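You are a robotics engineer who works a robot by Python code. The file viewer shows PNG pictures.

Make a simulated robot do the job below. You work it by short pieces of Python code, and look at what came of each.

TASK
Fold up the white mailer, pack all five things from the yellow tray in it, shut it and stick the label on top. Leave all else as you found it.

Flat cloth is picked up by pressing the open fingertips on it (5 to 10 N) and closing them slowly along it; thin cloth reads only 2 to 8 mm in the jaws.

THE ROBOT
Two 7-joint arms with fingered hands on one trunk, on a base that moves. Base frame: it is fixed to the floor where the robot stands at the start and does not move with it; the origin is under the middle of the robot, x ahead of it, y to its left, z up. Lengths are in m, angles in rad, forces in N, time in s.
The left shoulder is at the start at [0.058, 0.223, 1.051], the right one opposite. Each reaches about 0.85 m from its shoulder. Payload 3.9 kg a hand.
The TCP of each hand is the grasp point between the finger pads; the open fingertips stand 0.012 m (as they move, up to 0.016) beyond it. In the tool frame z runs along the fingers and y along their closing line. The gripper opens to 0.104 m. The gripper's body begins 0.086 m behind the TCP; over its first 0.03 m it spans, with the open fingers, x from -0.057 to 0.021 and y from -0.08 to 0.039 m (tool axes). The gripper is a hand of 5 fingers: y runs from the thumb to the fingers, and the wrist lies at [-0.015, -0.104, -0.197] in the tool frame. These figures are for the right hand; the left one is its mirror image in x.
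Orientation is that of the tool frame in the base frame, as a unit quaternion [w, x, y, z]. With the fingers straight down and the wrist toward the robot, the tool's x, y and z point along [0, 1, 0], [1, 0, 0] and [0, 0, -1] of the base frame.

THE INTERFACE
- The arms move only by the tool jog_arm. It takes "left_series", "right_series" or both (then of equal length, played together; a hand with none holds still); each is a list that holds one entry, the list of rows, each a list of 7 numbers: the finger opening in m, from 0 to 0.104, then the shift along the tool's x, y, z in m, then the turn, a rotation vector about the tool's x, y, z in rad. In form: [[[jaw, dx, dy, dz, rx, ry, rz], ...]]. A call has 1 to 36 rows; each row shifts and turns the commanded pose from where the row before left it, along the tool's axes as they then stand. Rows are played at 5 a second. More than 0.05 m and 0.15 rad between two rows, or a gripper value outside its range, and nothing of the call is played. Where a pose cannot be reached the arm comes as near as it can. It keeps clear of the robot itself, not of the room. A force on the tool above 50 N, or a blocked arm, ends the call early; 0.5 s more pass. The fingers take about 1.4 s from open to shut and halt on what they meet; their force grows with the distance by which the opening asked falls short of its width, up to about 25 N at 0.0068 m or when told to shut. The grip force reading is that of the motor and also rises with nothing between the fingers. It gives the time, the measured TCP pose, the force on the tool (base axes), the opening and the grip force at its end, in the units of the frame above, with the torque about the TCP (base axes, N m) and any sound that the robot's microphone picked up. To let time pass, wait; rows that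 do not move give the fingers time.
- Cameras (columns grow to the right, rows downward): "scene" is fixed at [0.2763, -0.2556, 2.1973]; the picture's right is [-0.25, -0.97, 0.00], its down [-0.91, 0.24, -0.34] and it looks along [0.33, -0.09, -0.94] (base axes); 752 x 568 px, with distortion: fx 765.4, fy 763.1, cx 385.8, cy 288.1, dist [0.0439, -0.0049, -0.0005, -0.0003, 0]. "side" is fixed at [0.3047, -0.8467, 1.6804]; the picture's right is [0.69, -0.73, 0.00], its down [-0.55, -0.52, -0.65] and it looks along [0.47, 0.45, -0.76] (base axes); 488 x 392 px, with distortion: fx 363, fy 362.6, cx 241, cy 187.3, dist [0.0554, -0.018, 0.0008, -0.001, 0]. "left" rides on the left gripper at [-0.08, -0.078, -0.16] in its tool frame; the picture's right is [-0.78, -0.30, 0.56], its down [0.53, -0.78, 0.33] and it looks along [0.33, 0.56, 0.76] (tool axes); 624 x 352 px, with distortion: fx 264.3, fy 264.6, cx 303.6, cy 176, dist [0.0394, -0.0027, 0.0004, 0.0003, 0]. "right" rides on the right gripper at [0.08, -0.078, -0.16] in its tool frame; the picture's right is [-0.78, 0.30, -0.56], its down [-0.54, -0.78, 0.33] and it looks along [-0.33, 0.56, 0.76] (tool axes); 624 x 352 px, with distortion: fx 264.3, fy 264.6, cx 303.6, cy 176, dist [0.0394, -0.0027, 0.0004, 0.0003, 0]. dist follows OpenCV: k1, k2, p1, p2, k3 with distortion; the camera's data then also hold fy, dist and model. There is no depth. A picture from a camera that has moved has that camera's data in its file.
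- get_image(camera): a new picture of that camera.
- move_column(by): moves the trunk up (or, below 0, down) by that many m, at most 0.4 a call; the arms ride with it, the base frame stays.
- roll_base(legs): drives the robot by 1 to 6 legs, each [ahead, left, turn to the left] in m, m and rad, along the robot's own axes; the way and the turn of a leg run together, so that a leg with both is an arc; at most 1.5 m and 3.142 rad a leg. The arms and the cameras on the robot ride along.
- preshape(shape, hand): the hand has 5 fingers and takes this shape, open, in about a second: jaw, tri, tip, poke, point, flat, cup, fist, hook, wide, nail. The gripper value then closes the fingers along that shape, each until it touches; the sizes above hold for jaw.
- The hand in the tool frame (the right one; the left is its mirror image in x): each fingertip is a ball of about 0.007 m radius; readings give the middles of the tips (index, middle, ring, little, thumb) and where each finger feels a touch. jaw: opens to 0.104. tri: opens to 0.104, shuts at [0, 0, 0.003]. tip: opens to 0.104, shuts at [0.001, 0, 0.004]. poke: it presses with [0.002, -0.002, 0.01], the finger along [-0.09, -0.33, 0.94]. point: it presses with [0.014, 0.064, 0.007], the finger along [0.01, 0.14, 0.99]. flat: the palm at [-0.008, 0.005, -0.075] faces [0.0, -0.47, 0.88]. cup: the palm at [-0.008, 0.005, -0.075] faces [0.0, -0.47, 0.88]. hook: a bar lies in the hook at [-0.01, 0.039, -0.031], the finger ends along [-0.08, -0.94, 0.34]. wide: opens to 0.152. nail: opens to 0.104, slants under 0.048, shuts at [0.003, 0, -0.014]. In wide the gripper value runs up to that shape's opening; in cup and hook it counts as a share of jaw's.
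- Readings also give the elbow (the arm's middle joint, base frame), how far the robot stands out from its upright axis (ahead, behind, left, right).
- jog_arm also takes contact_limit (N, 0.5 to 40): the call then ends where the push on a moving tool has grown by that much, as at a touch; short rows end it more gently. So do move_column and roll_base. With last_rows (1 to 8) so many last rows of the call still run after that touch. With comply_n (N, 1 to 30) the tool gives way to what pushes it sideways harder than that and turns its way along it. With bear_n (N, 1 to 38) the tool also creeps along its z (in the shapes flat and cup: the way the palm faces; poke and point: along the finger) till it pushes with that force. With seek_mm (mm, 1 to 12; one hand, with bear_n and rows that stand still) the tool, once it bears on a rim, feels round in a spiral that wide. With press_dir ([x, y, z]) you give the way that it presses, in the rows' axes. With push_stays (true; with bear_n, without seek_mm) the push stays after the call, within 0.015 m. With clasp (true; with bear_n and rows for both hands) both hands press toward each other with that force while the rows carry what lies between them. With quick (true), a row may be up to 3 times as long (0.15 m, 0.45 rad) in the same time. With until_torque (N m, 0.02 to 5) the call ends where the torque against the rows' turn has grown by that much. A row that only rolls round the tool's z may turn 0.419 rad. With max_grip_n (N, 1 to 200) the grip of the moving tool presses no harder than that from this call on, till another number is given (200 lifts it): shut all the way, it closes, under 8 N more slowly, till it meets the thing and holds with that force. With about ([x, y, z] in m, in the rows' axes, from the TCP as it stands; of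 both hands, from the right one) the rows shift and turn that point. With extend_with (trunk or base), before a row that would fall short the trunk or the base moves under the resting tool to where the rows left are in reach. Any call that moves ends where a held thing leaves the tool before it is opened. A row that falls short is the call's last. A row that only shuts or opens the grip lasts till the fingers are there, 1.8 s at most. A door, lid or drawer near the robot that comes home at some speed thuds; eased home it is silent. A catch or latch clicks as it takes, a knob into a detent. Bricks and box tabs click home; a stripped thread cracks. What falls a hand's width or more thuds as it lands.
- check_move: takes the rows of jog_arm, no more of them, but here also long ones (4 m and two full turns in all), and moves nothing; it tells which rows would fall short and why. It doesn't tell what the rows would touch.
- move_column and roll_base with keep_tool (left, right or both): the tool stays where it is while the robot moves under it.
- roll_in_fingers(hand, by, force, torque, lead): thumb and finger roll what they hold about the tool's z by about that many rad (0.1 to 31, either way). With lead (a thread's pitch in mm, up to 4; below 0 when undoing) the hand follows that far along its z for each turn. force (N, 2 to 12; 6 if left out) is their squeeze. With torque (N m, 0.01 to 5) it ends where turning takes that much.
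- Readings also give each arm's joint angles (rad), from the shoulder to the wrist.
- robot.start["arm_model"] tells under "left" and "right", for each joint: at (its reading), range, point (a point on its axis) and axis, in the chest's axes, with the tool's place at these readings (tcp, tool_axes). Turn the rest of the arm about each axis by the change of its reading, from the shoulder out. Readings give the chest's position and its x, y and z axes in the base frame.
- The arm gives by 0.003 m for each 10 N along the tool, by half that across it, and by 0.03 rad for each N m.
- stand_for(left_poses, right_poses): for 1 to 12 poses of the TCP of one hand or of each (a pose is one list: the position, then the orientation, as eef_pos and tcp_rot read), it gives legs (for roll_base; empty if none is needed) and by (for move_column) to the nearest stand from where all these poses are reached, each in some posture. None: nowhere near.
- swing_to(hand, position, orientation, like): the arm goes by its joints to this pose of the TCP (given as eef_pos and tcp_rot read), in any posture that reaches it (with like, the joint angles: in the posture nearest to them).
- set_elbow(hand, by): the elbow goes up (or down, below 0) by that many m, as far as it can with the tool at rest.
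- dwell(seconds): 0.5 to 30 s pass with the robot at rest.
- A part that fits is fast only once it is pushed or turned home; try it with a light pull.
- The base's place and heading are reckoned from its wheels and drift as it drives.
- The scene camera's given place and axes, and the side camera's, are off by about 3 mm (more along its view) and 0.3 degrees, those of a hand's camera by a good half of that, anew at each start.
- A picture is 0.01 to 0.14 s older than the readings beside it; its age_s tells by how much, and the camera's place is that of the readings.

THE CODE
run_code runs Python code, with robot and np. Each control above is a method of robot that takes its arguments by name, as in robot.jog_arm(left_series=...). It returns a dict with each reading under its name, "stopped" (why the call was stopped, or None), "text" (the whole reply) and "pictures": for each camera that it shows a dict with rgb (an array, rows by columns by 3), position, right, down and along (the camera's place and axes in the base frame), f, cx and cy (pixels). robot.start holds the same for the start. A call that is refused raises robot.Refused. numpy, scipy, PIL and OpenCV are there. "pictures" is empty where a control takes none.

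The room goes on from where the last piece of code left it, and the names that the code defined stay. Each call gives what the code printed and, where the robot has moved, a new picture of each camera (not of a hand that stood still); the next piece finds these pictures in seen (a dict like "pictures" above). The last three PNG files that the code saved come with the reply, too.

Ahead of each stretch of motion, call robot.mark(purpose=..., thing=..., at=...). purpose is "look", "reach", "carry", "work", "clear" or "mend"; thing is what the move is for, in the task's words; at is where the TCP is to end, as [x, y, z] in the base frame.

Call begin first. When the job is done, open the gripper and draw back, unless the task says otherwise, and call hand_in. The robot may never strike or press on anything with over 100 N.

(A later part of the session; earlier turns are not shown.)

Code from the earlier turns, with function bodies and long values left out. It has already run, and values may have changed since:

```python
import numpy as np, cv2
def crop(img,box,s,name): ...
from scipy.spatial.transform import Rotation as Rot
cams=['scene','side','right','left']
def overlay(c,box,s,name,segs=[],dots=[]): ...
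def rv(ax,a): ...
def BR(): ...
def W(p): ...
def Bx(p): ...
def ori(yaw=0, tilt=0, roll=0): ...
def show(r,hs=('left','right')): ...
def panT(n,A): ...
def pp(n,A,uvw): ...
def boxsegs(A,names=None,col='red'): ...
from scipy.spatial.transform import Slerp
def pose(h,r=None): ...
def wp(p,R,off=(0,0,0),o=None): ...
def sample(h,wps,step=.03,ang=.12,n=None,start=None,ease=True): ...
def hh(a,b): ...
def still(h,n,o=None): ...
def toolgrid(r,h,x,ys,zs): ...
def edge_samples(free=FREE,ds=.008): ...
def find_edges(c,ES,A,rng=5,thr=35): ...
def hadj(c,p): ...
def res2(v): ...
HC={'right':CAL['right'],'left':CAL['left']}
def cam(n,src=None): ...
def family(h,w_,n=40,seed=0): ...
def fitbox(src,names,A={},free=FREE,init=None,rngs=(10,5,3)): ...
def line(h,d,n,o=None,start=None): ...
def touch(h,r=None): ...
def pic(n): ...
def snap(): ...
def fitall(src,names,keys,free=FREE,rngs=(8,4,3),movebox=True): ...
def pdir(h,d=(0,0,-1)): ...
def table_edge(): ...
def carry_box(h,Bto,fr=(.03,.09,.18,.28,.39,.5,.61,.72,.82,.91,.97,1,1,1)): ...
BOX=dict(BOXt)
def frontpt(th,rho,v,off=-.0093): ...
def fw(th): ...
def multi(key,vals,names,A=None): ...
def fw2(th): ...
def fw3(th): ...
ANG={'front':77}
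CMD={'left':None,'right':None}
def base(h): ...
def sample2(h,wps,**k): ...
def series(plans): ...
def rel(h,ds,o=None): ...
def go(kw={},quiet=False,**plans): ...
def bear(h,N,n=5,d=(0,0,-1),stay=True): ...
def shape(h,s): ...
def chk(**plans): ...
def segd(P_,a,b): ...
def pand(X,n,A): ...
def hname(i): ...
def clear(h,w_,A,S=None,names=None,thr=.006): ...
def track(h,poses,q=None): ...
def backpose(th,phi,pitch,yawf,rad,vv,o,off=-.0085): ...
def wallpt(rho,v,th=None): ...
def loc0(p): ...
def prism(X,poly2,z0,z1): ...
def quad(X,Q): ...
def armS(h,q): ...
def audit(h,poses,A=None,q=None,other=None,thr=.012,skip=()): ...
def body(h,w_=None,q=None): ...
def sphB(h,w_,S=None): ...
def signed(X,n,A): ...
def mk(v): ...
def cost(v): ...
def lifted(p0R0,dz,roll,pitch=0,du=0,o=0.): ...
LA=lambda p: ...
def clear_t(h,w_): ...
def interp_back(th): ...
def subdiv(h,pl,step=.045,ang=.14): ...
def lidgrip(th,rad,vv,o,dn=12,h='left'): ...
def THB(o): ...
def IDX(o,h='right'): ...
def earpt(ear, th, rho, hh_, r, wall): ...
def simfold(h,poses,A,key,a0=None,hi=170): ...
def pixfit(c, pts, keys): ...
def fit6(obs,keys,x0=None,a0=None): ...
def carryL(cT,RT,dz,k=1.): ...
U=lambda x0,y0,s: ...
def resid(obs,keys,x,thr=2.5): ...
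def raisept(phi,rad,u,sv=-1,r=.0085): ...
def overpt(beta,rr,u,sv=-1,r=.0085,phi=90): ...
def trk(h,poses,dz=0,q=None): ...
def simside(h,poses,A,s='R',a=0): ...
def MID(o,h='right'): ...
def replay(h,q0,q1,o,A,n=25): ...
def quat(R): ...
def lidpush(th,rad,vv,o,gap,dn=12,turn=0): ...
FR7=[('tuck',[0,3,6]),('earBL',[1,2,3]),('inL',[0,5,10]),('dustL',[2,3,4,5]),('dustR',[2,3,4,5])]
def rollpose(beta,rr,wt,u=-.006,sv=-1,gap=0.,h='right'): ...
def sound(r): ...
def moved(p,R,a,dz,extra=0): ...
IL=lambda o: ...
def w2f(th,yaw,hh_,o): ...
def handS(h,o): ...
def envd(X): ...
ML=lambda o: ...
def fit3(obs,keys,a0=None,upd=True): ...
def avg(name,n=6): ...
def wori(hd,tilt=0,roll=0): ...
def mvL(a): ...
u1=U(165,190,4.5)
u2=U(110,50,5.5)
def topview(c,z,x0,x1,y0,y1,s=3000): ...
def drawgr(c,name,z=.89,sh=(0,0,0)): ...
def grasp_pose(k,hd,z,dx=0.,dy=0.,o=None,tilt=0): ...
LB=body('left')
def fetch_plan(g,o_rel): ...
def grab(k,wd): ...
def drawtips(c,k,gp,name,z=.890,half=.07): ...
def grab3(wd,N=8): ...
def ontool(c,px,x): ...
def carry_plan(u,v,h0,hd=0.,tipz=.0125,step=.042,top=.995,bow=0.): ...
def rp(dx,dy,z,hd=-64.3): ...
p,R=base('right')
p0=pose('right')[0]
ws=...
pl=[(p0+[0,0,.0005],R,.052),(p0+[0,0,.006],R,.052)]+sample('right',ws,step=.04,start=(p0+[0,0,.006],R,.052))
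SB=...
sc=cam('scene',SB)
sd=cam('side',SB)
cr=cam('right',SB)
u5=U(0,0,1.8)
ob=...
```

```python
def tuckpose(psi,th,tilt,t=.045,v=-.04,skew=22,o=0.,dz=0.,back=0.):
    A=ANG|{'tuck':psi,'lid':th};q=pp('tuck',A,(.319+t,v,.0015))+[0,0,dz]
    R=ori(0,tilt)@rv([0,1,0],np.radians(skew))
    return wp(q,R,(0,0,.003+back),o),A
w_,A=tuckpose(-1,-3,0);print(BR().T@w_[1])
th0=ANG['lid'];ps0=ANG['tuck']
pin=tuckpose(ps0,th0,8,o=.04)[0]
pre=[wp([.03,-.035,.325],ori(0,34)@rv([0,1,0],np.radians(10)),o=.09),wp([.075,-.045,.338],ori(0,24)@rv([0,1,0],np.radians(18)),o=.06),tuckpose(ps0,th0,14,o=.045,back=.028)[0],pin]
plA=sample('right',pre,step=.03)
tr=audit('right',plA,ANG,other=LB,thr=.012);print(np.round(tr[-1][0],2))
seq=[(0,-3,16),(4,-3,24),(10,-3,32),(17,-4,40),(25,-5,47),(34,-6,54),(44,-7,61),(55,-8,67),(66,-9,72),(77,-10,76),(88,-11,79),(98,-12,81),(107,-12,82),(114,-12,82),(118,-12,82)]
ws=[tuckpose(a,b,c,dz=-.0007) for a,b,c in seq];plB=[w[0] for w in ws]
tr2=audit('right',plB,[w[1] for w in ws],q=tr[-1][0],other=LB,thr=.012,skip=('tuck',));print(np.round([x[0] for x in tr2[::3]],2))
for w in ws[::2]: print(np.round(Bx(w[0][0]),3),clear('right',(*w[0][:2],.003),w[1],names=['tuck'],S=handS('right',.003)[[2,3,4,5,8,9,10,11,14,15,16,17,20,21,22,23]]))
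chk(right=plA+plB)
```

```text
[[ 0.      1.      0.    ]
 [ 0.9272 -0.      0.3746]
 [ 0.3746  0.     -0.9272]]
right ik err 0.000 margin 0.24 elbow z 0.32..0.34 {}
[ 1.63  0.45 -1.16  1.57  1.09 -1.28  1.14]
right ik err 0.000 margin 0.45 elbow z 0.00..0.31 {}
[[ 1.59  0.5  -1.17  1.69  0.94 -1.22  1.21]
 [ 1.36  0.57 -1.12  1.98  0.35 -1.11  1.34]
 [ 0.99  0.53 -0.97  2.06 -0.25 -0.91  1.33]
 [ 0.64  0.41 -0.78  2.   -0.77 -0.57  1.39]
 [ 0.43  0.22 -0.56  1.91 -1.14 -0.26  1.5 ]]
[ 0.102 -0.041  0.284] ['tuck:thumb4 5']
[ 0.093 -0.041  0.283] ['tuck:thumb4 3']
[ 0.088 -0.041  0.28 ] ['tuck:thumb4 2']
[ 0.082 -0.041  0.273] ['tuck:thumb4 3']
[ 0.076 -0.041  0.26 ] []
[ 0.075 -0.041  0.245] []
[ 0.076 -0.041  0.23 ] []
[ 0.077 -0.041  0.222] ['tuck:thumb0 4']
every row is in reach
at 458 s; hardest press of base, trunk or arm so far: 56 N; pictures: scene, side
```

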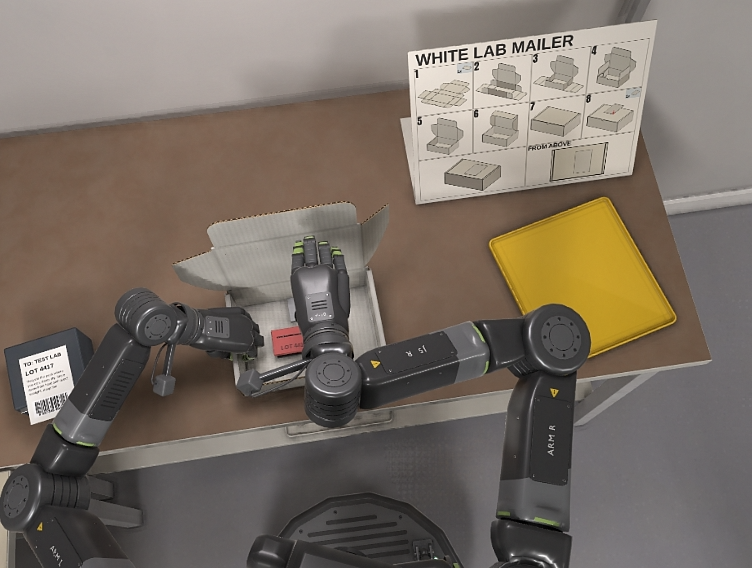

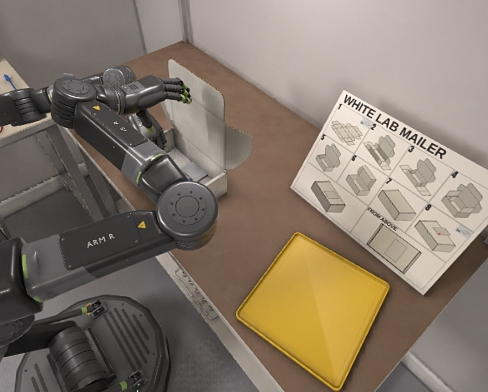

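```python
for sk in (0,-8):
    pin=tuckpose(ps0,th0,8,o=.04,skew=sk,v=-.045)[0]
    pre=[wp([.03,-.035,.325],ori(0,32),o=.09),wp([.075,-.045,.338],ori(0,24)@rv([0,1,0],np.radians(sk/2)),o=.06),tuckpose(ps0,th0,14,o=.045,back=.028,skew=sk,v=-.045)[0],pin]
    plA=sample('right',pre,step=.03)
    tr=audit('right',plA,ANG,other=LB,thr=.012);print(np.round(tr[-1][0],2))
    ws=[tuckpose(a,b,c,dz=-.0007,skew=sk,v=-.045) for a,b,c in seq];plB=[w[0] for w in ws]
    tr2=audit('right',plB,[w[1] for w in ws],q=tr[-1][0],other=LB,thr=.012,skip=('tuck',));print(np.round([x[0] for x in tr2[::3]],2),np.round(Bx(tr2[-1][4][3]),2))
    chk(right=plA+plB)
```

```text
right ik err 0.000 margin 0.21 elbow z 0.33..0.39 {}
[ 1.82  0.31 -1.36  1.46  1.05 -1.49  1.07]
right ik err 0.000 margin 0.47 elbow z 0.04..0.37 {}
[[ 1.8   0.36 -1.39  1.6   0.91 -1.46  1.17]
 [ 1.62  0.43 -1.39  1.93  0.33 -1.49  1.38]
 [ 1.24  0.42 -1.27  2.04 -0.35 -1.45  1.32]
 [ 0.85  0.35 -1.09  1.99 -0.9  -1.16  1.31]
 [ 0.66  0.29 -0.98  1.9  -1.2  -0.98  1.42]] [-0.29 -0.3   0.04]
every row is in reach
right ik err 0.000 margin 0.21 elbow z 0.33..0.40 {}
[ 1.86  0.24 -1.43  1.41  1.03 -1.56  1.03]
right ik err 0.000 margin 0.36 elbow z 0.04..0.39 {}
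[[ 1.85  0.28 -1.46  1.56  0.9  -1.53  1.15]
 [ 1.7   0.36 -1.48  1.88  0.35 -1.61  1.38]
 [ 1.32  0.35 -1.37  1.99 -0.36 -1.61  1.3 ]
 [ 0.88  0.28 -1.14  1.94 -0.96 -1.32  1.23]
 [ 0.68  0.22 -1.01  1.85 -1.25 -1.12  1.34]] [-0.28 -0.28  0.04]
every row is in reach
at 458 s; hardest press of base, trunk or arm so far: 56 N; pictures: scene, side
```

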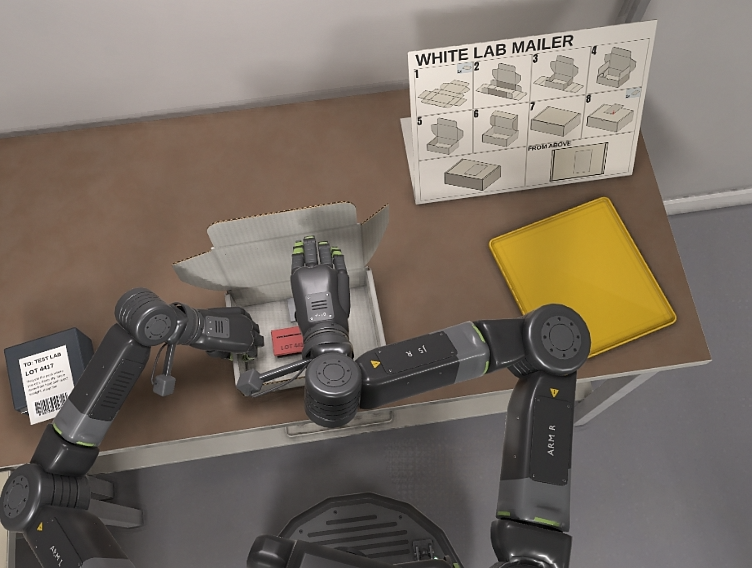

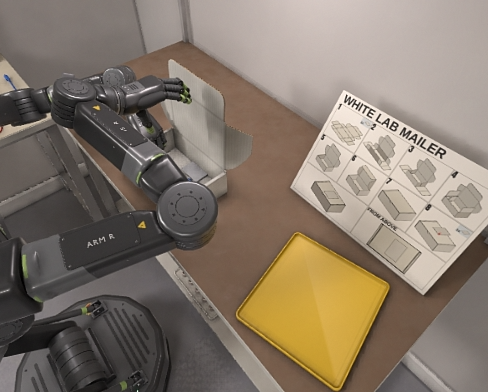

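```python
sk=-5
pin=tuckpose(ps0,th0,8,o=.03,skew=sk,v=-.045)[0]
pre=[wp([.03,-.035,.325],ori(0,30),o=.09),wp([.075,-.045,.338],ori(0,22)@rv([0,1,0],np.radians(sk/2)),o=.06),tuckpose(ps0,th0,13,o=.04,back=.028,skew=sk,v=-.045)[0],pin]
plA=sample('right',pre,step=.03);plA+=[pin,(*pin[:2],0.)]
ws=[tuckpose(a,b,c,dz=-.0007,skew=sk,v=-.045) for a,b,c in seq];plB=[w[0] for w in ws]
robot.mark(purpose='reach',thing='tuck flap of the mailer lid',at=list(map(float,pin[0])))
r=go({'max_grip_n':25},right=plA);print(touch('right'));CMD['right']=None
if r['right_gripper_force']>10 and r.get('right_touch'):
    robot.mark(purpose='work',thing='tuck flap of the mailer lid',at=list(map(float,plB[-1][0])))
    r=go({},right=plB[:6]);print(touch('right'),r['right_wrist_torque'] if 'right_wrist_torque' in r else [k for k in r if 'torq' in k])
    SB=snap();overlay(cam('side',SB),(110,50,265,230),5.5,'c.png',segs=boxsegs(ws[5][1]));overlay(cam('right',SB),(0,0,624,352),1.8,'a.png',segs=boxsegs(ws[5][1]))
```

```text
right miss mm [-0.9  2.2  1.7] deg 0.4
t 462.4 stopped: None
left box [-0.0144  0.1241  0.031 ] F [0.7 0.9 0.3] w 0.0075 g 8.4 q [ 0.91  0.67 -0.78  1.66  1.52 -1.48 -0.84]
right box [ 0.1018 -0.0426  0.2863] F [-0.  -1.2  0.1] w 0.0 g 24.9 q [ 1.7   0.22 -1.18  1.45  0.86 -1.67  0.97]
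  | left_mean force: [0.0, 0.19, -0.07]
  | left_touch: [[-0.0064, 0.0082, 0.0041], [0.0102, 0.0064, 0.0034], [0.0272, 0.0052, 0.0012], -, [-0.0008, -0.0033, 0.0021]]
  | right_mean force: [-0.32, -0.11, -0.05]
  | right_touch: [[0.0057, -0.0025, 0.0024], [-0.0101, -0.0012, 0.0017], [-0.0278, -0.0013, -0.0013], [-0.0425, 0.0016, -0.0125], [-0.0002, -0.0055, 0.003]]
  | right joints allow a turn about the tool's z of: [1.396, -1.92]
  | hardest press of base, trunk or arm so far: 56 N
  | stops so far: 1
[(0, array([ 0.0998, -0.0371,  0.2831])), (1, array([ 0.1008, -0.0528,  0.2853])), (2, array([ 0.1001, -0.0702,  0.2897])), (3, array([ 0.1012, -0.0839,  0.3023])), (4, array([ 0.0968, -0.043 ,  0.2826]))]
right miss mm [-3.6  1.1  0.2] deg 0.8
t 464.2 stopped: None
left box [-0.0149  0.1252  0.0319] F [1.3 0.3 2.2] w 0.0075 g 8.2 q [ 0.91  0.67 -0.78  1.66  1.52 -1.48 -0.83]
right box [ 0.0813 -0.0436  0.2776] F [-2.1  2.5  2.1] w 0.0 g 24.8 q [ 1.55  0.4  -1.49  2.01 -0.03 -1.61  1.44]
  | left_touch: [[-0.0057, 0.0077, 0.004], [0.0105, 0.0072, 0.0039], [0.0283, 0.0053, 0.0013], -, [0.0001, -0.0016, 0.0029]]
  | right_touch: [[0.0061, -0.0008, 0.0022], [-0.0086, -0.0007, 0.0011], [-0.0262, -0.0005, 0.0002], [-0.0436, 0.0038, -0.0131], [0.0007, -0.0056, 0.0044]]
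  | right joints allow a turn about the tool's z of: [1.222, -1.571]
  | hardest press of base, trunk or arm so far: 56 N
  | stops so far: 1
[(0, array([ 0.0829, -0.0377,  0.2753])), (1, array([ 0.0812, -0.0523,  0.2769])), (2, array([ 0.0795, -0.0698,  0.2786])), (3, array([ 0.0704, -0.086 ,  0.2909])), (4, array([ 0.0815, -0.0433,  0.2705]))] [-0.12, 0.28, 0.17]
Traceback (most recent call last):
  File "code199", line 11, in <module>
    SB=snap();overlay(cam('side',SB),(110,50,265,230),5.5,'c.png',segs=boxsegs(ws[5][1]));overlay(cam('right',SB),(0,0,624,352),1.8,'a.png',segs=boxsegs(ws[5][1]))
                      ~~~^^^^^^^^^^^
  File "code17", line 9, in cam
    c=adj(c,CAL[n]);R=rv([0,0,1],post[2]-pre[2])
                                 ~~~~~~~^~~~~~~
ValueError: setting an array element with a sequence. The requested array has an inhomogeneous shape after 1 dimensions. The detected shape was (3,) + inhomogeneous part.
at 464 s; hardest press of base, trunk or arm so far: 56 N; pictures: scene, right, side
```

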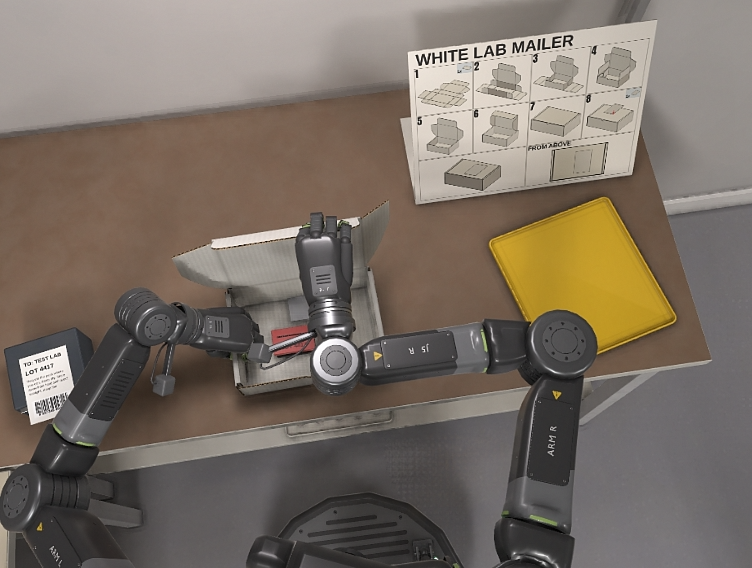

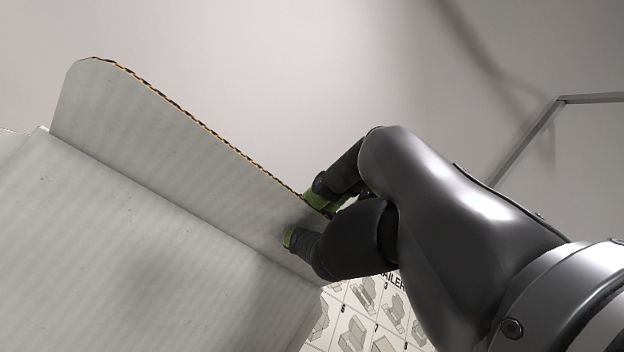

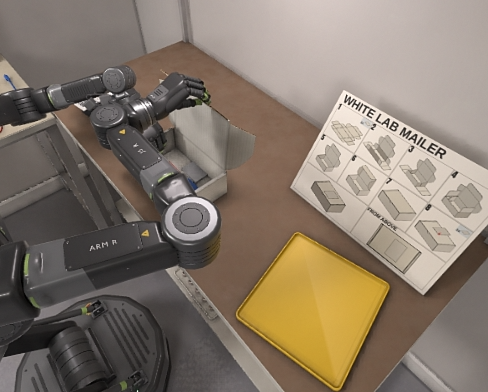

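```python
CAMFIX={n:{k:np.array(c[k]) if k in('position','right','down','along') else c[k] for k in c if k!='rgb'} for n,c in(('scene',sc),('side',sd))}
def cam(n,src=None):
    c=(src or seen)[n]
    if n in CAMFIX: return dict(CAMFIX[n],rgb=c['rgb'])
    return hadj(c,HC[n])
SB=snap();overlay(cam('side',SB),(110,50,265,230),5.5,'c.png',segs=boxsegs(ws[5][1]));overlay(cam('right',SB),(0,0,624,352),1.8,'a.png',segs=boxsegs(ws[5][1]));overlay(cam('scene',SB),(165,190,405,410),4.5,'b.png',segs=boxsegs(ws[5][1]))
```

```text
at 464 s; hardest press of base, trunk or arm so far: 56 N; pictures: c.png, a.png, b.png
```

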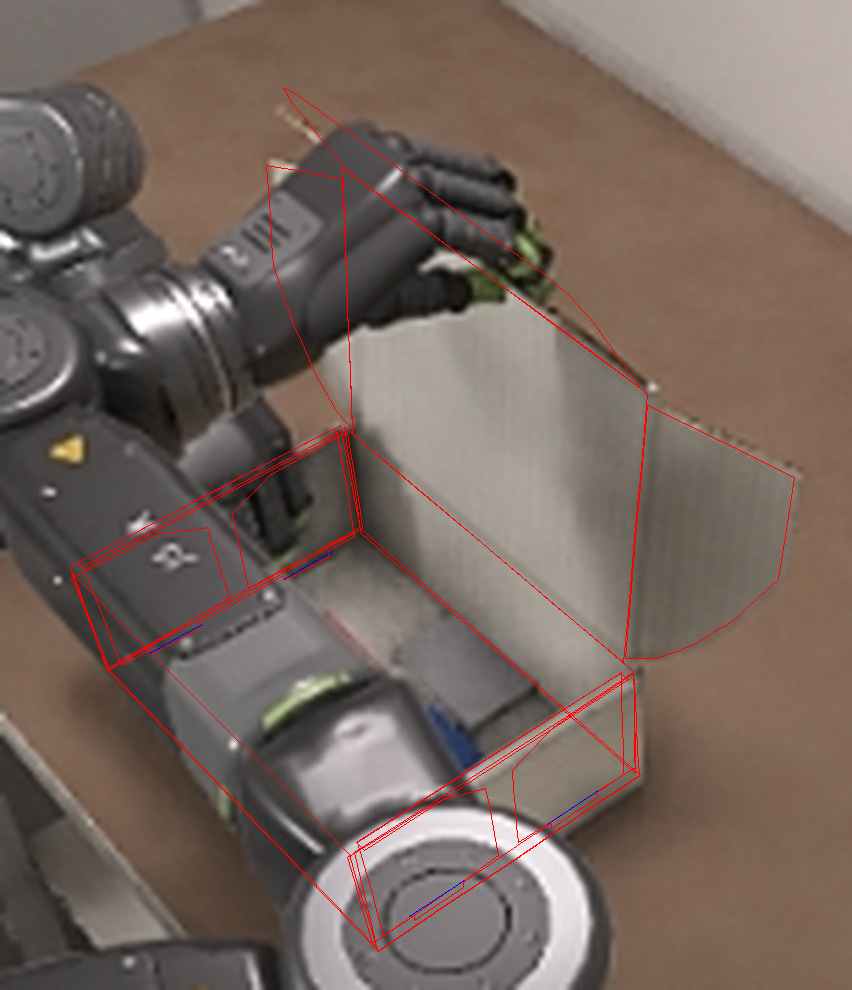

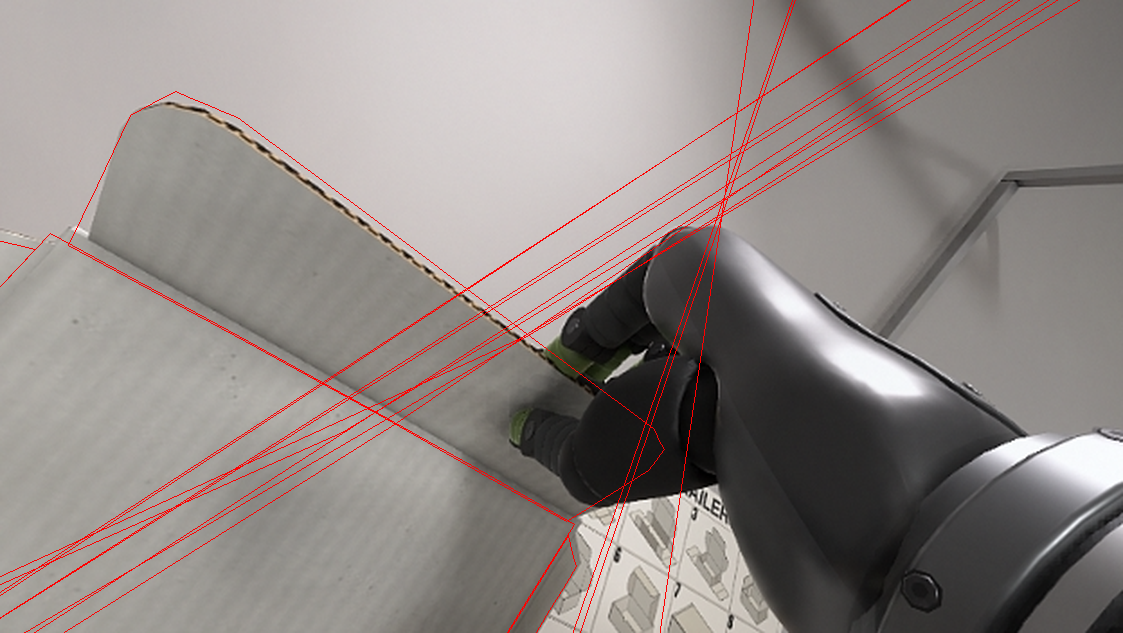

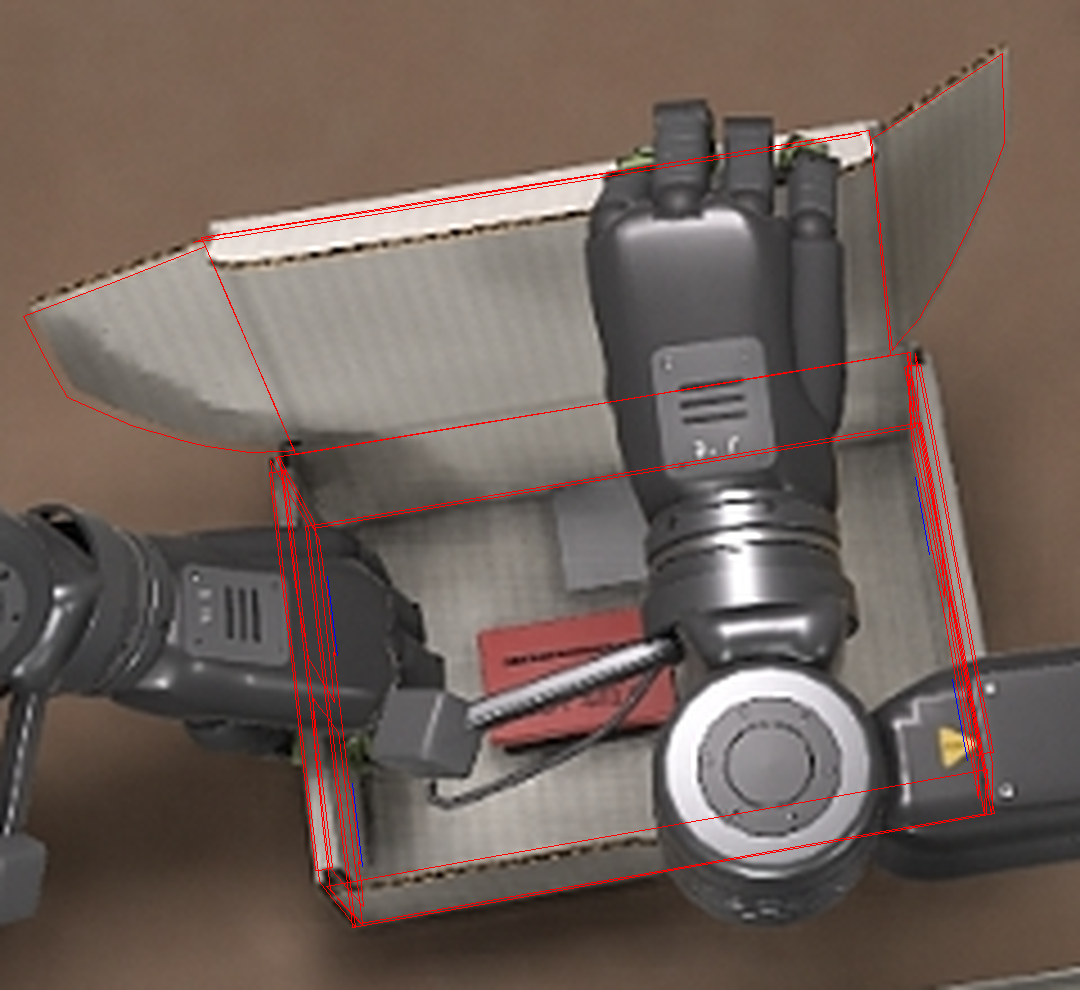

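```python
robot.mark(purpose='work',thing='tuck flap of the mailer lid',at=list(map(float,plB[-1][0])))
r=go({},right=plB[6:]+[plB[-1]]);print(touch('right'),r['right_wrist_torque'])
SB=snap();A_=ws[-1][1];overlay(cam('side',SB),(110,50,265,230),5.5,'c.png',segs=boxsegs(A_));overlay(cam('scene',SB),(165,190,405,410),4.5,'b.png',segs=boxsegs(A_))
```

```text
right miss mm [-2.2  3.1  8.1] deg 1.2
t 466.4 stopped: None
left box [-0.0154  0.1251  0.0315] F [ 1.  -2.2 -0.6] w 0.0078 g 8.1 q [ 0.91  0.66 -0.78  1.65  1.52 -1.48 -0.84]
right box [ 0.0747 -0.0416  0.2297] F [ 1.8  3.7 12.3] w 0.0 g 24.8 q [ 1.37  0.36 -1.82  1.86 -0.83 -1.7   1.76]
  | left_touch: [[-0.0061, 0.008, 0.0045], [0.0105, 0.0069, 0.0046], [0.028, 0.0057, 0.001], -, [0.0004, -0.0018, 0.0018]]
  | right_touch: [[0.006, 0.0001, 0.0064], [-0.0092, -0.0004, 0.0055], [-0.029, -0.0002, 0.0009], -, [0.0003, -0.0042, 0.001]]
  | right joints allow a turn about the tool's z of: [2.269, -3.316]
  | hardest press of base, trunk or arm so far: 56 N
  | stops so far: 1
[(0, array([ 0.0815, -0.0362,  0.229 ])), (1, array([ 0.0793, -0.0512,  0.2288])), (2, array([ 0.0732, -0.0706,  0.2298])), (4, array([ 0.0752, -0.0414,  0.2254]))] [-0.25, -0.35, 0.08]
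at 466 s; hardest press of base, trunk or arm so far: 56 N; pictures: scene, right, side, c.png, b.png
```

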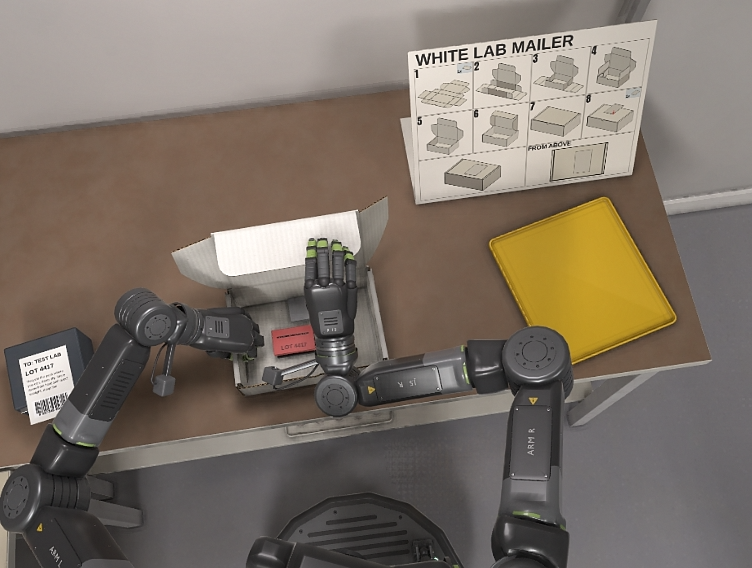

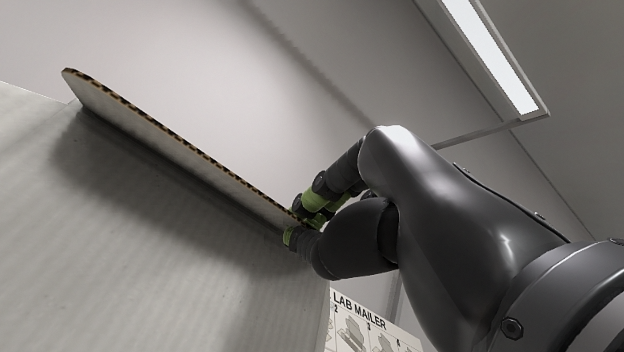

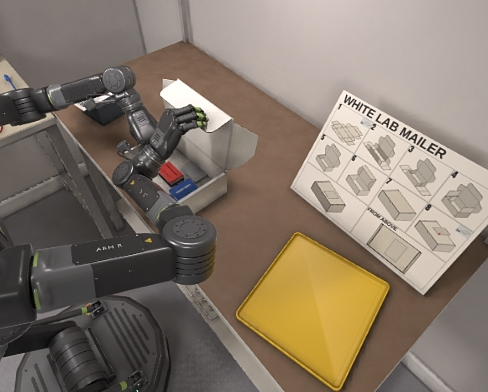

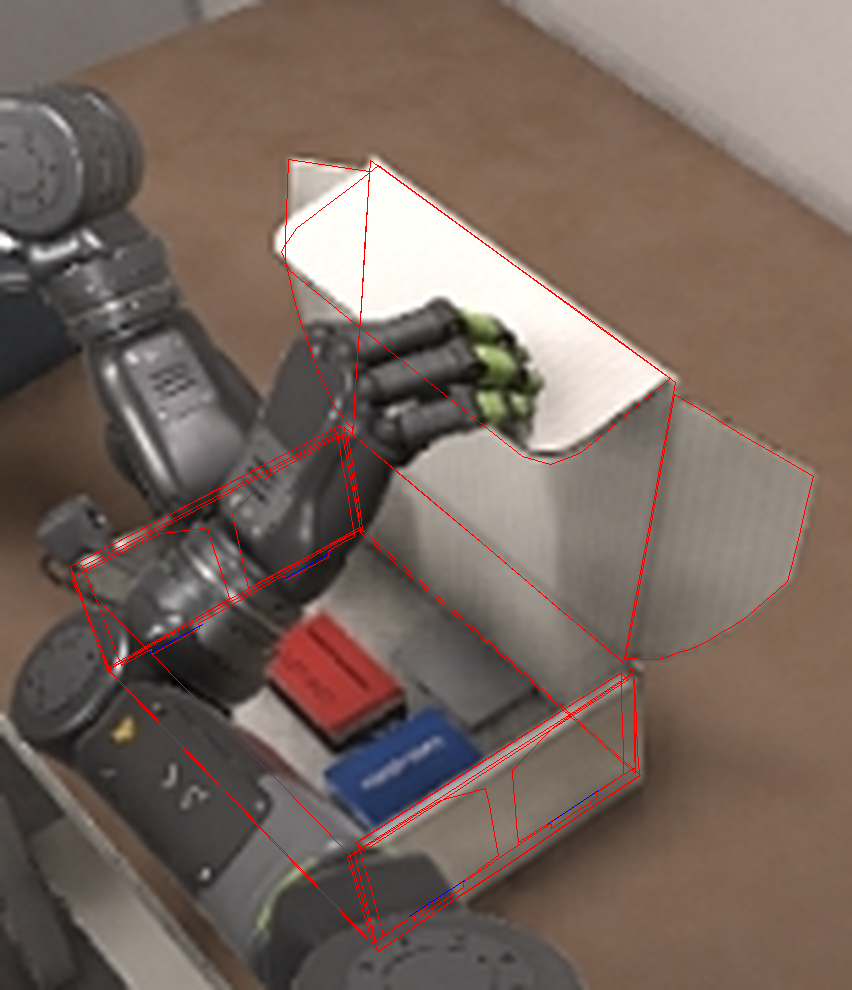

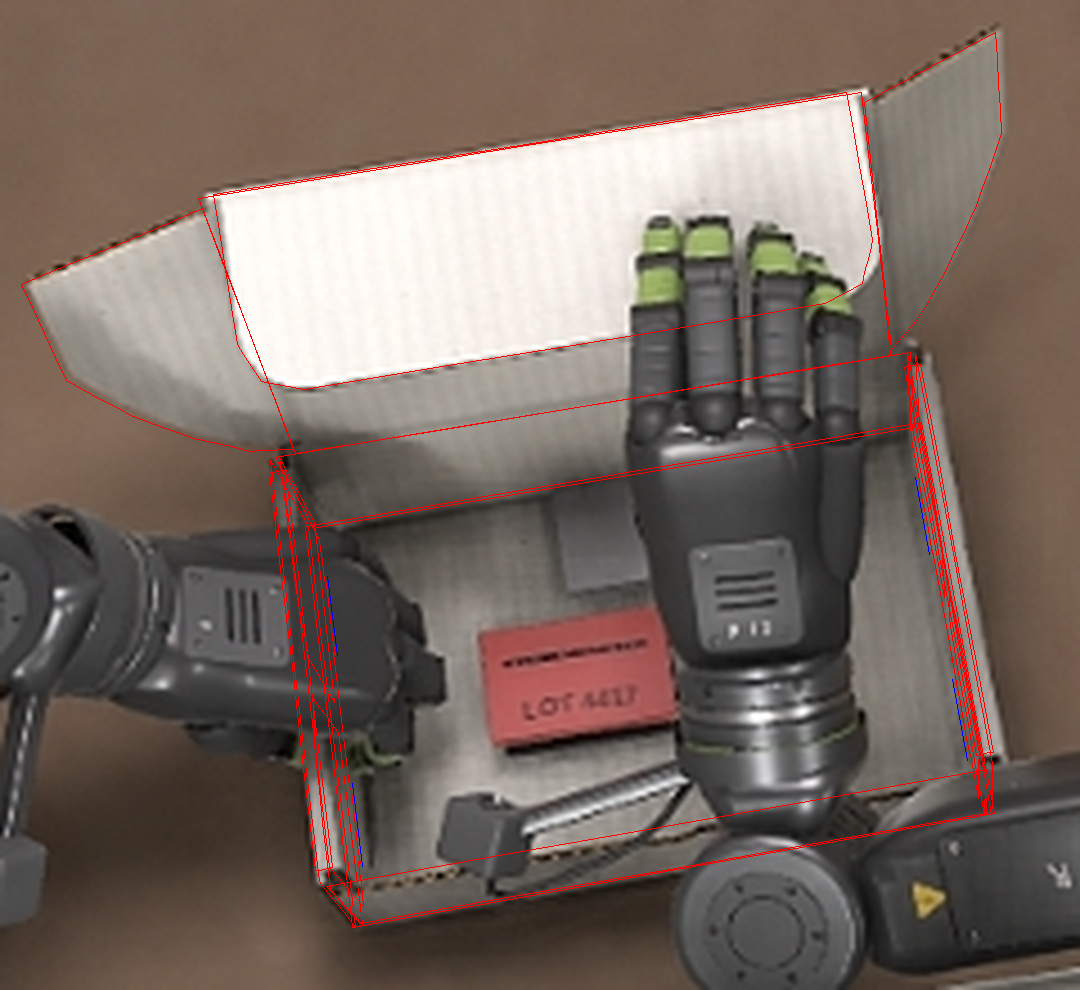

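```python
SG={'left':1,'right':-1};FL={'left':'dustL','right':'dustR'}
def flappose(h,phi,th,eta,pitch,s=.043,rr=.116,o=0.,A0=None,back=0.,side=0.,dw=0.):
    sg=SG[h];A=dict(A0 or ANG);A.update({FL[h]:phi,'lid':th})
    q=pp(FL[h],A,(.16+rr,sg*(.115+s),.0015))
    Rl,_=panT('lid',A);l=Rl@[1,0,0];nin=Rl@[0,0,1];vo=np.array([0,sg,0.]);e=np.radians(eta);p=np.radians(pitch)
    d=np.cos(e)*vo+np.sin(e)*nin;y=-np.cos(e)*nin+np.sin(e)*vo;z=-d*np.cos(p)-l*np.sin(p)
    R=np.c_[np.cross(y,z),y,z]
    return wp(q+[0,0,dw],R,(0,side,.003+back),o)
def mind(h,w_,A,names,o=.003):
    S=handS(h,o);X=Bx(w_[0]+S[:,:3]@w_[1].T);out={}
    for n in names:
        d=pand(X,n,A)-S[:,3];i=d.argmin();out[n]=(round(d[i]*1e3),hname(i))
    return out
A1=ANG|{'tuck':58}
for th in(0,40):
  for eta in(55,62,68):
    for pitch in(25,35,45,55):
        A=A1|{'dustR':100,'dustL':100,'lid':th};w_=flappose('right',100,th,eta,pitch,A0=A1);wr=Bx(w_[0]+w_[1]@[-.015,-.104,-.197])
        m=mind('right',w_,A,['tuck','stripR','front','dustR'][:3])
        print(th,eta,pitch,m,'wrist',np.round(wr,3))
```

```text
0 55 25 {'tuck': (41, 'i1'), 'stripR': (77, 'l0'), 'front': (120, 'palm')} wrist [-0.164 -0.13   0.273]
0 55 35 {'tuck': (38, 'i2'), 'stripR': (84, 'l0'), 'front': (132, 'l0')} wrist [-0.151 -0.121  0.305]
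0 55 45 {'tuck': (31, 'thumb4'), 'stripR': (90, 'r0'), 'front': (136, 'l0')} wrist [-0.133 -0.11   0.332]
0 55 55 {'tuck': (19, 'thumb4'), 'stripR': (94, 'r0'), 'front': (140, 'l0')} wrist [-0.112 -0.095  0.356]
0 62 25 {'tuck': (42, 'i1'), 'stripR': (77, 'l0'), 'front': (117, 'palm')} wrist [-0.165 -0.104  0.274]
0 62 35 {'tuck': (40, 'i1'), 'stripR': (84, 'l0'), 'front': (130, 'l0')} wrist [-0.151 -0.097  0.305]
0 62 45 {'tuck': (29, 'thumb4'), 'stripR': (90, 'r0'), 'front': (133, 'l0')} wrist [-0.132 -0.087  0.332]
0 62 55 {'tuck': (18, 'thumb4'), 'stripR': (94, 'r0'), 'front': (137, 'l0')} wrist [-0.109 -0.075  0.356]
0 68 25 {'tuck': (43, 'i1'), 'stripR': (77, 'l0'), 'front': (114, 'palm')} wrist [-0.164 -0.081  0.273]
0 68 35 {'tuck': (39, 'thumb4'), 'stripR': (84, 'l0'), 'front': (128, 'l0')} wrist [-0.149 -0.076  0.304]
0 68 45 {'tuck': (27, 'thumb4'), 'stripR': (90, 'r0'), 'front': (131, 'l0')} wrist [-0.129 -0.068  0.332]
0 68 55 {'tuck': (16, 'thumb4'), 'stripR': (94, 'r0'), 'front': (135, 'l0')} wrist [-0.105 -0.059  0.356]
40 55 25 {'tuck': (41, 'i1'), 'stripR': (17, 'l0'), 'front': (25, 'palm')} wrist [-0.231 -0.13   0.067]
40 55 35 {'tuck': (38, 'i2'), 'stripR': (21, 'l0'), 'front': (35, 'palm')} wrist [-0.241 -0.121  0.1  ]
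40 55 45 {'tuck': (31, 'thumb4'), 'stripR': (25, 'l0'), 'front': (47, 'palm')} wrist [-0.245 -0.11   0.133]
40 55 55 {'tuck': (19, 'thumb4'), 'stripR': (30, 'l0'), 'front': (54, 'l0')} wrist [-0.244 -0.095  0.164]
40 62 25 {'tuck': (42, 'i1'), 'stripR': (15, 'l0'), 'front': (16, 'palm')} wrist [-0.232 -0.104  0.067]
40 62 35 {'tuck': (40, 'i1'), 'stripR': (18, 'l0'), 'front': (27, 'palm')} wrist [-0.241 -0.097  0.1  ]
40 62 45 {'tuck': (29, 'thumb4'), 'stripR': (22, 'l0'), 'front': (41, 'palm')} wrist [-0.244 -0.087  0.133]
40 62 55 {'tuck': (18, 'thumb4'), 'stripR': (27, 'l0'), 'front': (49, 'l0')} wrist [-0.242 -0.075  0.166]
40 68 25 {'tuck': (43, 'i1'), 'stripR': (13, 'l0'), 'front': (9, 'palm')} wrist [-0.231 -0.081  0.068]
40 68 35 {'tuck': (39, 'thumb4'), 'stripR': (15, 'l0'), 'front': (23, 'palm')} wrist [-0.239 -0.076  0.101]
40 68 45 {'tuck': (27, 'thumb4'), 'stripR': (19, 'l0'), 'front': (37, 'palm')} wrist [-0.242 -0.068  0.135]
40 68 55 {'tuck': (16, 'thumb4'), 'stripR': (24, 'l0'), 'front': (46, 'l0')} wrist [-0.239 -0.059  0.169]
at 466 s; hardest press of base, trunk or arm so far: 56 N; pictures: none, as the robot has not moved
```

```python
A1=ANG|{'tuck':57,'lid':-7}
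def slerpR(Ra,Rb,a): return Slerp([0,1],Rot.from_matrix([Ra,Rb]))(a).as_matrix()
preR=flappose('right',-39,-7,-12,47,o=.06,A0=A1,back=.05,side=-.008)
preL=flappose('left',0,-7,8,47,o=.05,A0=A1,back=.05)
print(Bx(preR[0]),Bx(preL[0]))
pc,Rc=base('right')
R1=BR()@ori(0,72)
wR=[(W([.07,-.045,.236]),slerpR(Rc,R1,.4),.025),(W([.06,-.048,.25]),R1,.055),(W([.02,-.075,.268]),slerpR(R1,preR[1],.15),.06),(W([.02,-.15,.28]),slerpR(R1,preR[1],.5),.06),(W([.075,-.20,.265]),slerpR(R1,preR[1],.85),.06),preR]
pl_,Rl_=pose('left')
wL=[(pl_+[0,0,.004],Rl_,.028),(pl_+[0,0,.04],Rl_,.032),(W([-.012,.135,.125]),slerpR(Rl_,preL[1],.12),.04),(W([.0,.175,.19]),slerpR(Rl_,preL[1],.45),.05),(W([.05,.205,.237]),slerpR(Rl_,preL[1],.82),.05),preL]
n=19
plR=sample2('right',wR,n=n);plL=sample('left',wL,n=n-2);plL=[(pl_,Rl_,0.)]*2+plL
for h,pl in(('right',plR),('left',plL)):
    P_=np.array([x[0] for x in pl]);print(h,'max step',np.linalg.norm(np.diff(P_,axis=0),axis=1).max().round(3),max(np.linalg.norm(Rot.from_matrix(a[1].T@b[1]).as_rotvec()) for a,b in zip(pl,pl[1:])).round(3))
tR=audit('right',plR[4:],A1,thr=.02);tL=audit('left',plL[5:],A1,thr=.025,skip=('inL','outL','stripL','earFL','earBL'))
print(np.round(tR[-1][0],2),np.round(tL[-1][0],2))
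# whole later path
def foldseq(A0,th0,phR0,phL0):
    #      phiR phiL th  etaR etaL
    T=[(phR0+6,phL0,th0,-12,8),(-24,phL0,th0,-6,9),(-14,1,th0,1,12),(-4,4,th0,9,17),(7,10,th0,19,23),(18,19,th0,30,31),(29,29,th0,40,40),(40,40,th0,48,48),(51,51,th0,54,54),(62,62,th0,57,57),(73,73,th0,59,59),(83,83,th0+1,60,60),(92,92,th0+2,60,60),(99,99,th0+4,60,60),(102,102,th0+7,60,60)]
    return T
T=foldseq(A1,-7,-39,0)
fR=[flappose('right',a,t,e,47,A0=A1) for a,b,t,e,f in T];fL=[flappose('left',b,t,f,47,A0=A1) for a,b,t,e,f in T]
AA=[A1|{'dustR':a,'dustL':b,'lid':t} for a,b,t,e,f in T]
for t in (6,13,20,27,34,41,47,50):
    fR.append(flappose('right',100,t,60,47+t*.12,A0=A1));fL.append(flappose('left',100,t,60,47+t*.12,A0=A1));AA.append(A1|{'dustR':100,'dustL':100,'lid':t})
tR2=audit('right',fR,AA,q=tR[-1][0],thr=.02,skip=('dustR',));tL2=audit('left',fL,AA,q=tL[-1][0],thr=.02,skip=('dustL',),other=[body('right',w,x[0]) for w,x in zip(fR,tR2)])
print(np.round([x[0] for x in tR2[::4]],2));print(np.round([x[0] for x in tL2[::4]],2));print(Bx(tR2[-1][4][3]),Bx(tL2[-1][4][3]))
chk(left=plL,right=plR)
```

```text
[ 0.1511 -0.1821  0.2249] [0.1043 0.1938 0.2322]
right max step 0.031 0.126
left max step 0.039 0.15
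right ik err 0.000 margin 0.18 elbow z 0.18..0.27 {'tuck': '-2mm row0 r0'}
left ik err 0.000 margin 0.51 elbow z 0.18..0.26 {'dustL': '22mm row11 m0'}
[ 1.42  0.47 -0.81  0.85  1.63 -1.37  0.32] [ 1.3   0.93 -0.89  1.61  1.42 -1.19  1.08]
right ik err 0.000 margin 0.06 elbow z -0.02..0.26 {'earFR': '12mm row22 l0', 'outR': '6mm row22 l0', 'stripR': '6mm row22 l0', 'inR': '11mm row22 l0'}
left ik err 0.008 margin 0.00 elbow z -0.02..0.26 {'earFL': '12mm row22 l0', 'outL': '6mm row22 l0', 'stripL': '6mm row22 l0', 'inL': '11mm row22 l0'}
[[ 1.29  0.53 -0.8   1.1   1.59 -1.29  0.44]
 [ 1.27  0.75 -0.95  1.68  1.13 -1.2   1.37]
 [ 1.37  0.6  -1.11  1.92  0.7  -1.74  2.17]
 [ 1.39  0.49 -1.16  1.95  0.62 -1.89  2.33]
 [ 1.06  0.46 -1.08  2.21  0.06 -1.95  2.28]
 [ 0.2   0.25 -0.78  2.26 -0.97 -1.28  2.07]]
[[ 1.24  0.89 -0.93  1.67  1.33 -1.12  1.17]
 [ 1.27  0.9  -0.98  1.84  1.05 -1.24  1.59]
 [ 1.37  0.71 -1.11  2.01  0.72 -1.8   2.25]
 [ 1.41  0.59 -1.18  2.02  0.65 -1.96  2.42]
 [ 1.13  0.56 -1.15  2.27  0.12 -2.01  2.41]
 [ 0.17  0.29 -0.77  2.31 -1.03 -1.38  2.08]]
[-0.4604 -0.2708 -0.0163] [-0.4392  0.292  -0.0164]
every row is in reach
at 466 s; hardest press of base, trunk or arm so far: 56 N; pictures: scene, side
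```

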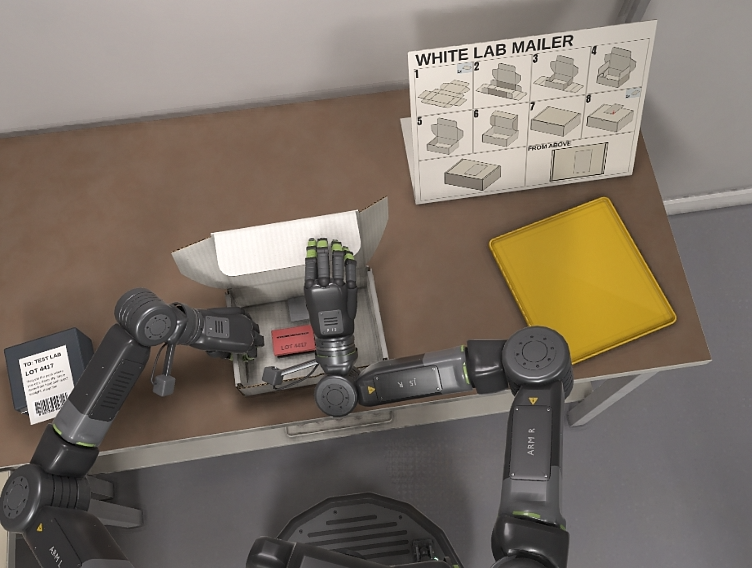

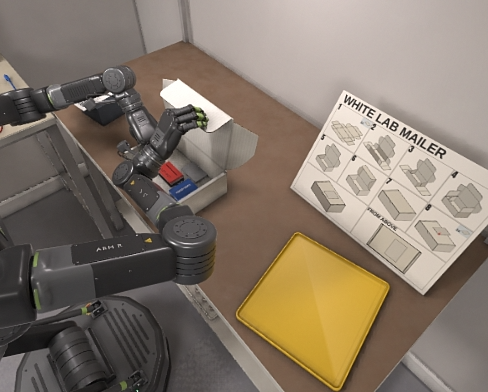

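```python
def foldplan(A0,th0,phR0,phL0,emax,p0,p1,phm=103,s=.043,rr=.116,thm=48):
    fR=[];fL=[];AA=[]
    for a in(-33,-24,-14,-4,7,18,29,40,51,62,73,83,92,99,phm):
        a=a+(phR0+39)*max(0,-a/39);b=a if a>=29 else phL0+(29-phL0)*(max(0,a+24)/53)**1.75
        eR=min(np.interp(a,[-33,-24,-14,-4,7,18,29,40,51,62,73,83],[-12,-6,1,9,19,30,40,48,54,57,59,60]),emax)
        eL=min(np.interp(b,[0,1,4,10,19,29,40,51,62,73,83],[8,12,17,23,31,40,48,54,57,59,60]),emax)
        t=th0+np.interp(a,[73,92,phm],[0,2,7]);p=np.interp(a,[0,80],[47,p0])
        fR.append(flappose('right',a,t,eR,p,s,rr,A0=A0));fL.append(flappose('left',b,t,eL,p,s,rr,A0=A0));AA.append(A0|{'dustR':a,'dustL':b,'lid':t})
    for t in np.linspace(th0+7,thm,9)[1:]:
        p=p0+(p1-p0)*max(t,0)/thm
        fR.append(flappose('right',phm,t,emax,p,s,rr,A0=A0));fL.append(flappose('left',phm,t,emax,p,s,rr,A0=A0));AA.append(A0|{'dustR':phm,'dustL':phm,'lid':t})
    return fR,fL,AA
for emax,p0,p1 in[(60,47,52),(60,36,48),(56,38,48),(60,30,45)]:
    fR,fL,AA=foldplan(A1,-7,-39,0,emax,p0,p1)
    print('--',emax,p0,p1)
    tR2=audit('right',fR,AA,q=tR[-1][0],thr=.012,skip=('dustR','earFR','inR','outR'));tL2=audit('left',fL,AA,q=tL[-1][0],thr=.012,skip=('dustL','earFL','inL','outL'))
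    chk(left=plL[3::3]+fL,right=plR[3::3]+fR)
```

```text
-- 60 47 52
right ik err 0.000 margin 0.05 elbow z -0.02..0.26 {'stripR': '8mm row22 l0'}
left ik err 0.008 margin 0.00 elbow z -0.02..0.26 {'stripL': '8mm row22 l0'}
left hand would fall short: row 25, 26, 27, 28, 29 (row 25: joint 6, 7 at its end (1 is at the shoulder); short by 0.003 m and 0.017 rad; another posture of the arm reaches the last pose; with extend_with the robot looks for a place from which the rows are in reach)
-- 60 36 48
right ik err 0.000 margin 0.12 elbow z -0.02..0.23 {'stripR': '7mm row22 l0'}
left ik err 0.000 margin 0.03 elbow z -0.02..0.24 {'stripL': '7mm row22 l0'}
every row is in reach
-- 56 38 48
right ik err 0.000 margin 0.18 elbow z -0.02..0.24 {'stripR': '9mm row22 l0'}
left ik err 0.000 margin 0.09 elbow z -0.02..0.24 {'stripL': '9mm row22 l0'}
every row is in reach
-- 60 30 45
right ik err 0.000 margin 0.17 elbow z -0.02..0.23 {'stripR': '6mm row22 l0'}
left ik err 0.000 margin 0.09 elbow z -0.02..0.24 {'stripL': '6mm row22 l0'}
every row is in reach
at 466 s; hardest press of base, trunk or arm so far: 56 N; pictures: scene, side
```

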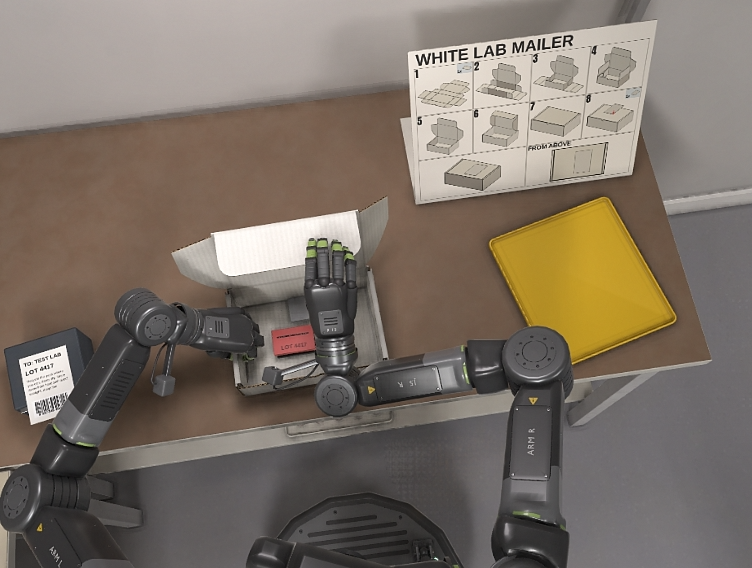

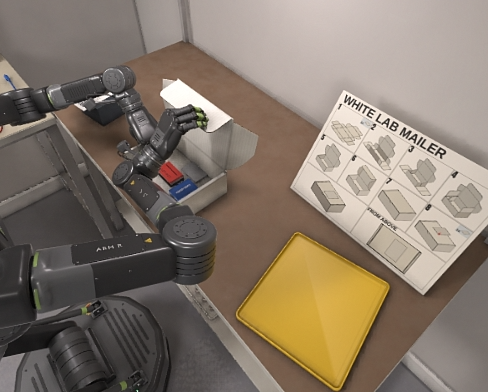

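```python
preR=flappose('right',-39,-7,-10,43,o=.06,A0=A1,back=.05,side=-.006)
preL=flappose('left',0,-7,8,41,o=.05,A0=A1,back=.05)
wR=[(W([.07,-.045,.236]),slerpR(Rc,R1,.4),.025),(W([.06,-.048,.25]),R1,.055),(W([.02,-.075,.27]),slerpR(R1,preR[1],.15),.06),(W([.02,-.15,.28]),slerpR(R1,preR[1],.5),.06),(W([.075,-.205,.265]),slerpR(R1,preR[1],.85),.06),preR]
wL=[(pl_+[0,0,.004],Rl_,.028),(pl_+[0,0,.04],Rl_,.032),(W([-.012,.135,.125]),slerpR(Rl_,preL[1],.12),.04),(W([.0,.175,.19]),slerpR(Rl_,preL[1],.45),.05),(W([.05,.207,.235]),slerpR(Rl_,preL[1],.82),.05),preL]
n=21
plR=sample2('right',wR,n=n);plL=[(pl_,Rl_,0.)]*2+sample('left',wL,n=n-2)
tR=audit('right',plR[5:],A1,thr=.02);tL=audit('left',plL[5:],A1,thr=.025,skip=('inL','outL','stripL','earFL','earBL'))
if chk(left=plL,right=plR):
    robot.mark(purpose='reach',thing='dust flaps of the mailer lid',at=list(map(float,preR[0])))
    r=go({},left=plL,right=plR);CMD['left']=CMD['right']=None
    SB={n:avg(n,4) for n in cams}
    overlay(cam('scene',SB),(150,170,420,410),4,'b.png',segs=boxsegs(A1));overlay(cam('left',SB),(0,0,624,352),1.8,'a.png',segs=boxsegs(A1));overlay(cam('right',SB),(0,0,624,352),1.8,'c.png',segs=boxsegs(A1))
```

```text
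right ik err 0.000 margin 0.18 elbow z 0.19..0.25 {'tuck': '2mm row0 m0'}
left ik err 0.000 margin 0.51 elbow z 0.18..0.24 {'dustL': '21mm row13 m0'}
every row is in reach
left miss mm [ 1.1 -3.4 -2.1] deg 0.6
right miss mm [ 1.   0.9 -2.2] deg 0.3
t 471.6 stopped: None
left box [0.1042 0.1942 0.2262] F [-0.5  0.1 -0.5] w 0.0487 g 0.0 q [ 1.05  0.86 -0.56  1.64  1.34 -1.25  1.05]
right box [ 0.149  -0.1846  0.2205] F [-0.   0.1 -0.1] w 0.0587 g 0.1 q [ 1.58  0.62 -1.33  0.95  2.09 -1.11  0.33]
  | left joints allow a turn about the tool's z of: [2.094, -1.92]
  | right joints allow a turn about the tool's z of: [1.222, -0.698]
  | hardest press of base, trunk or arm so far: 56 N
  | stops so far: 1
at 472 s; hardest press of base, trunk or arm so far: 56 N; pictures: scene, right, left, side, b.png, a.png, c.png
```

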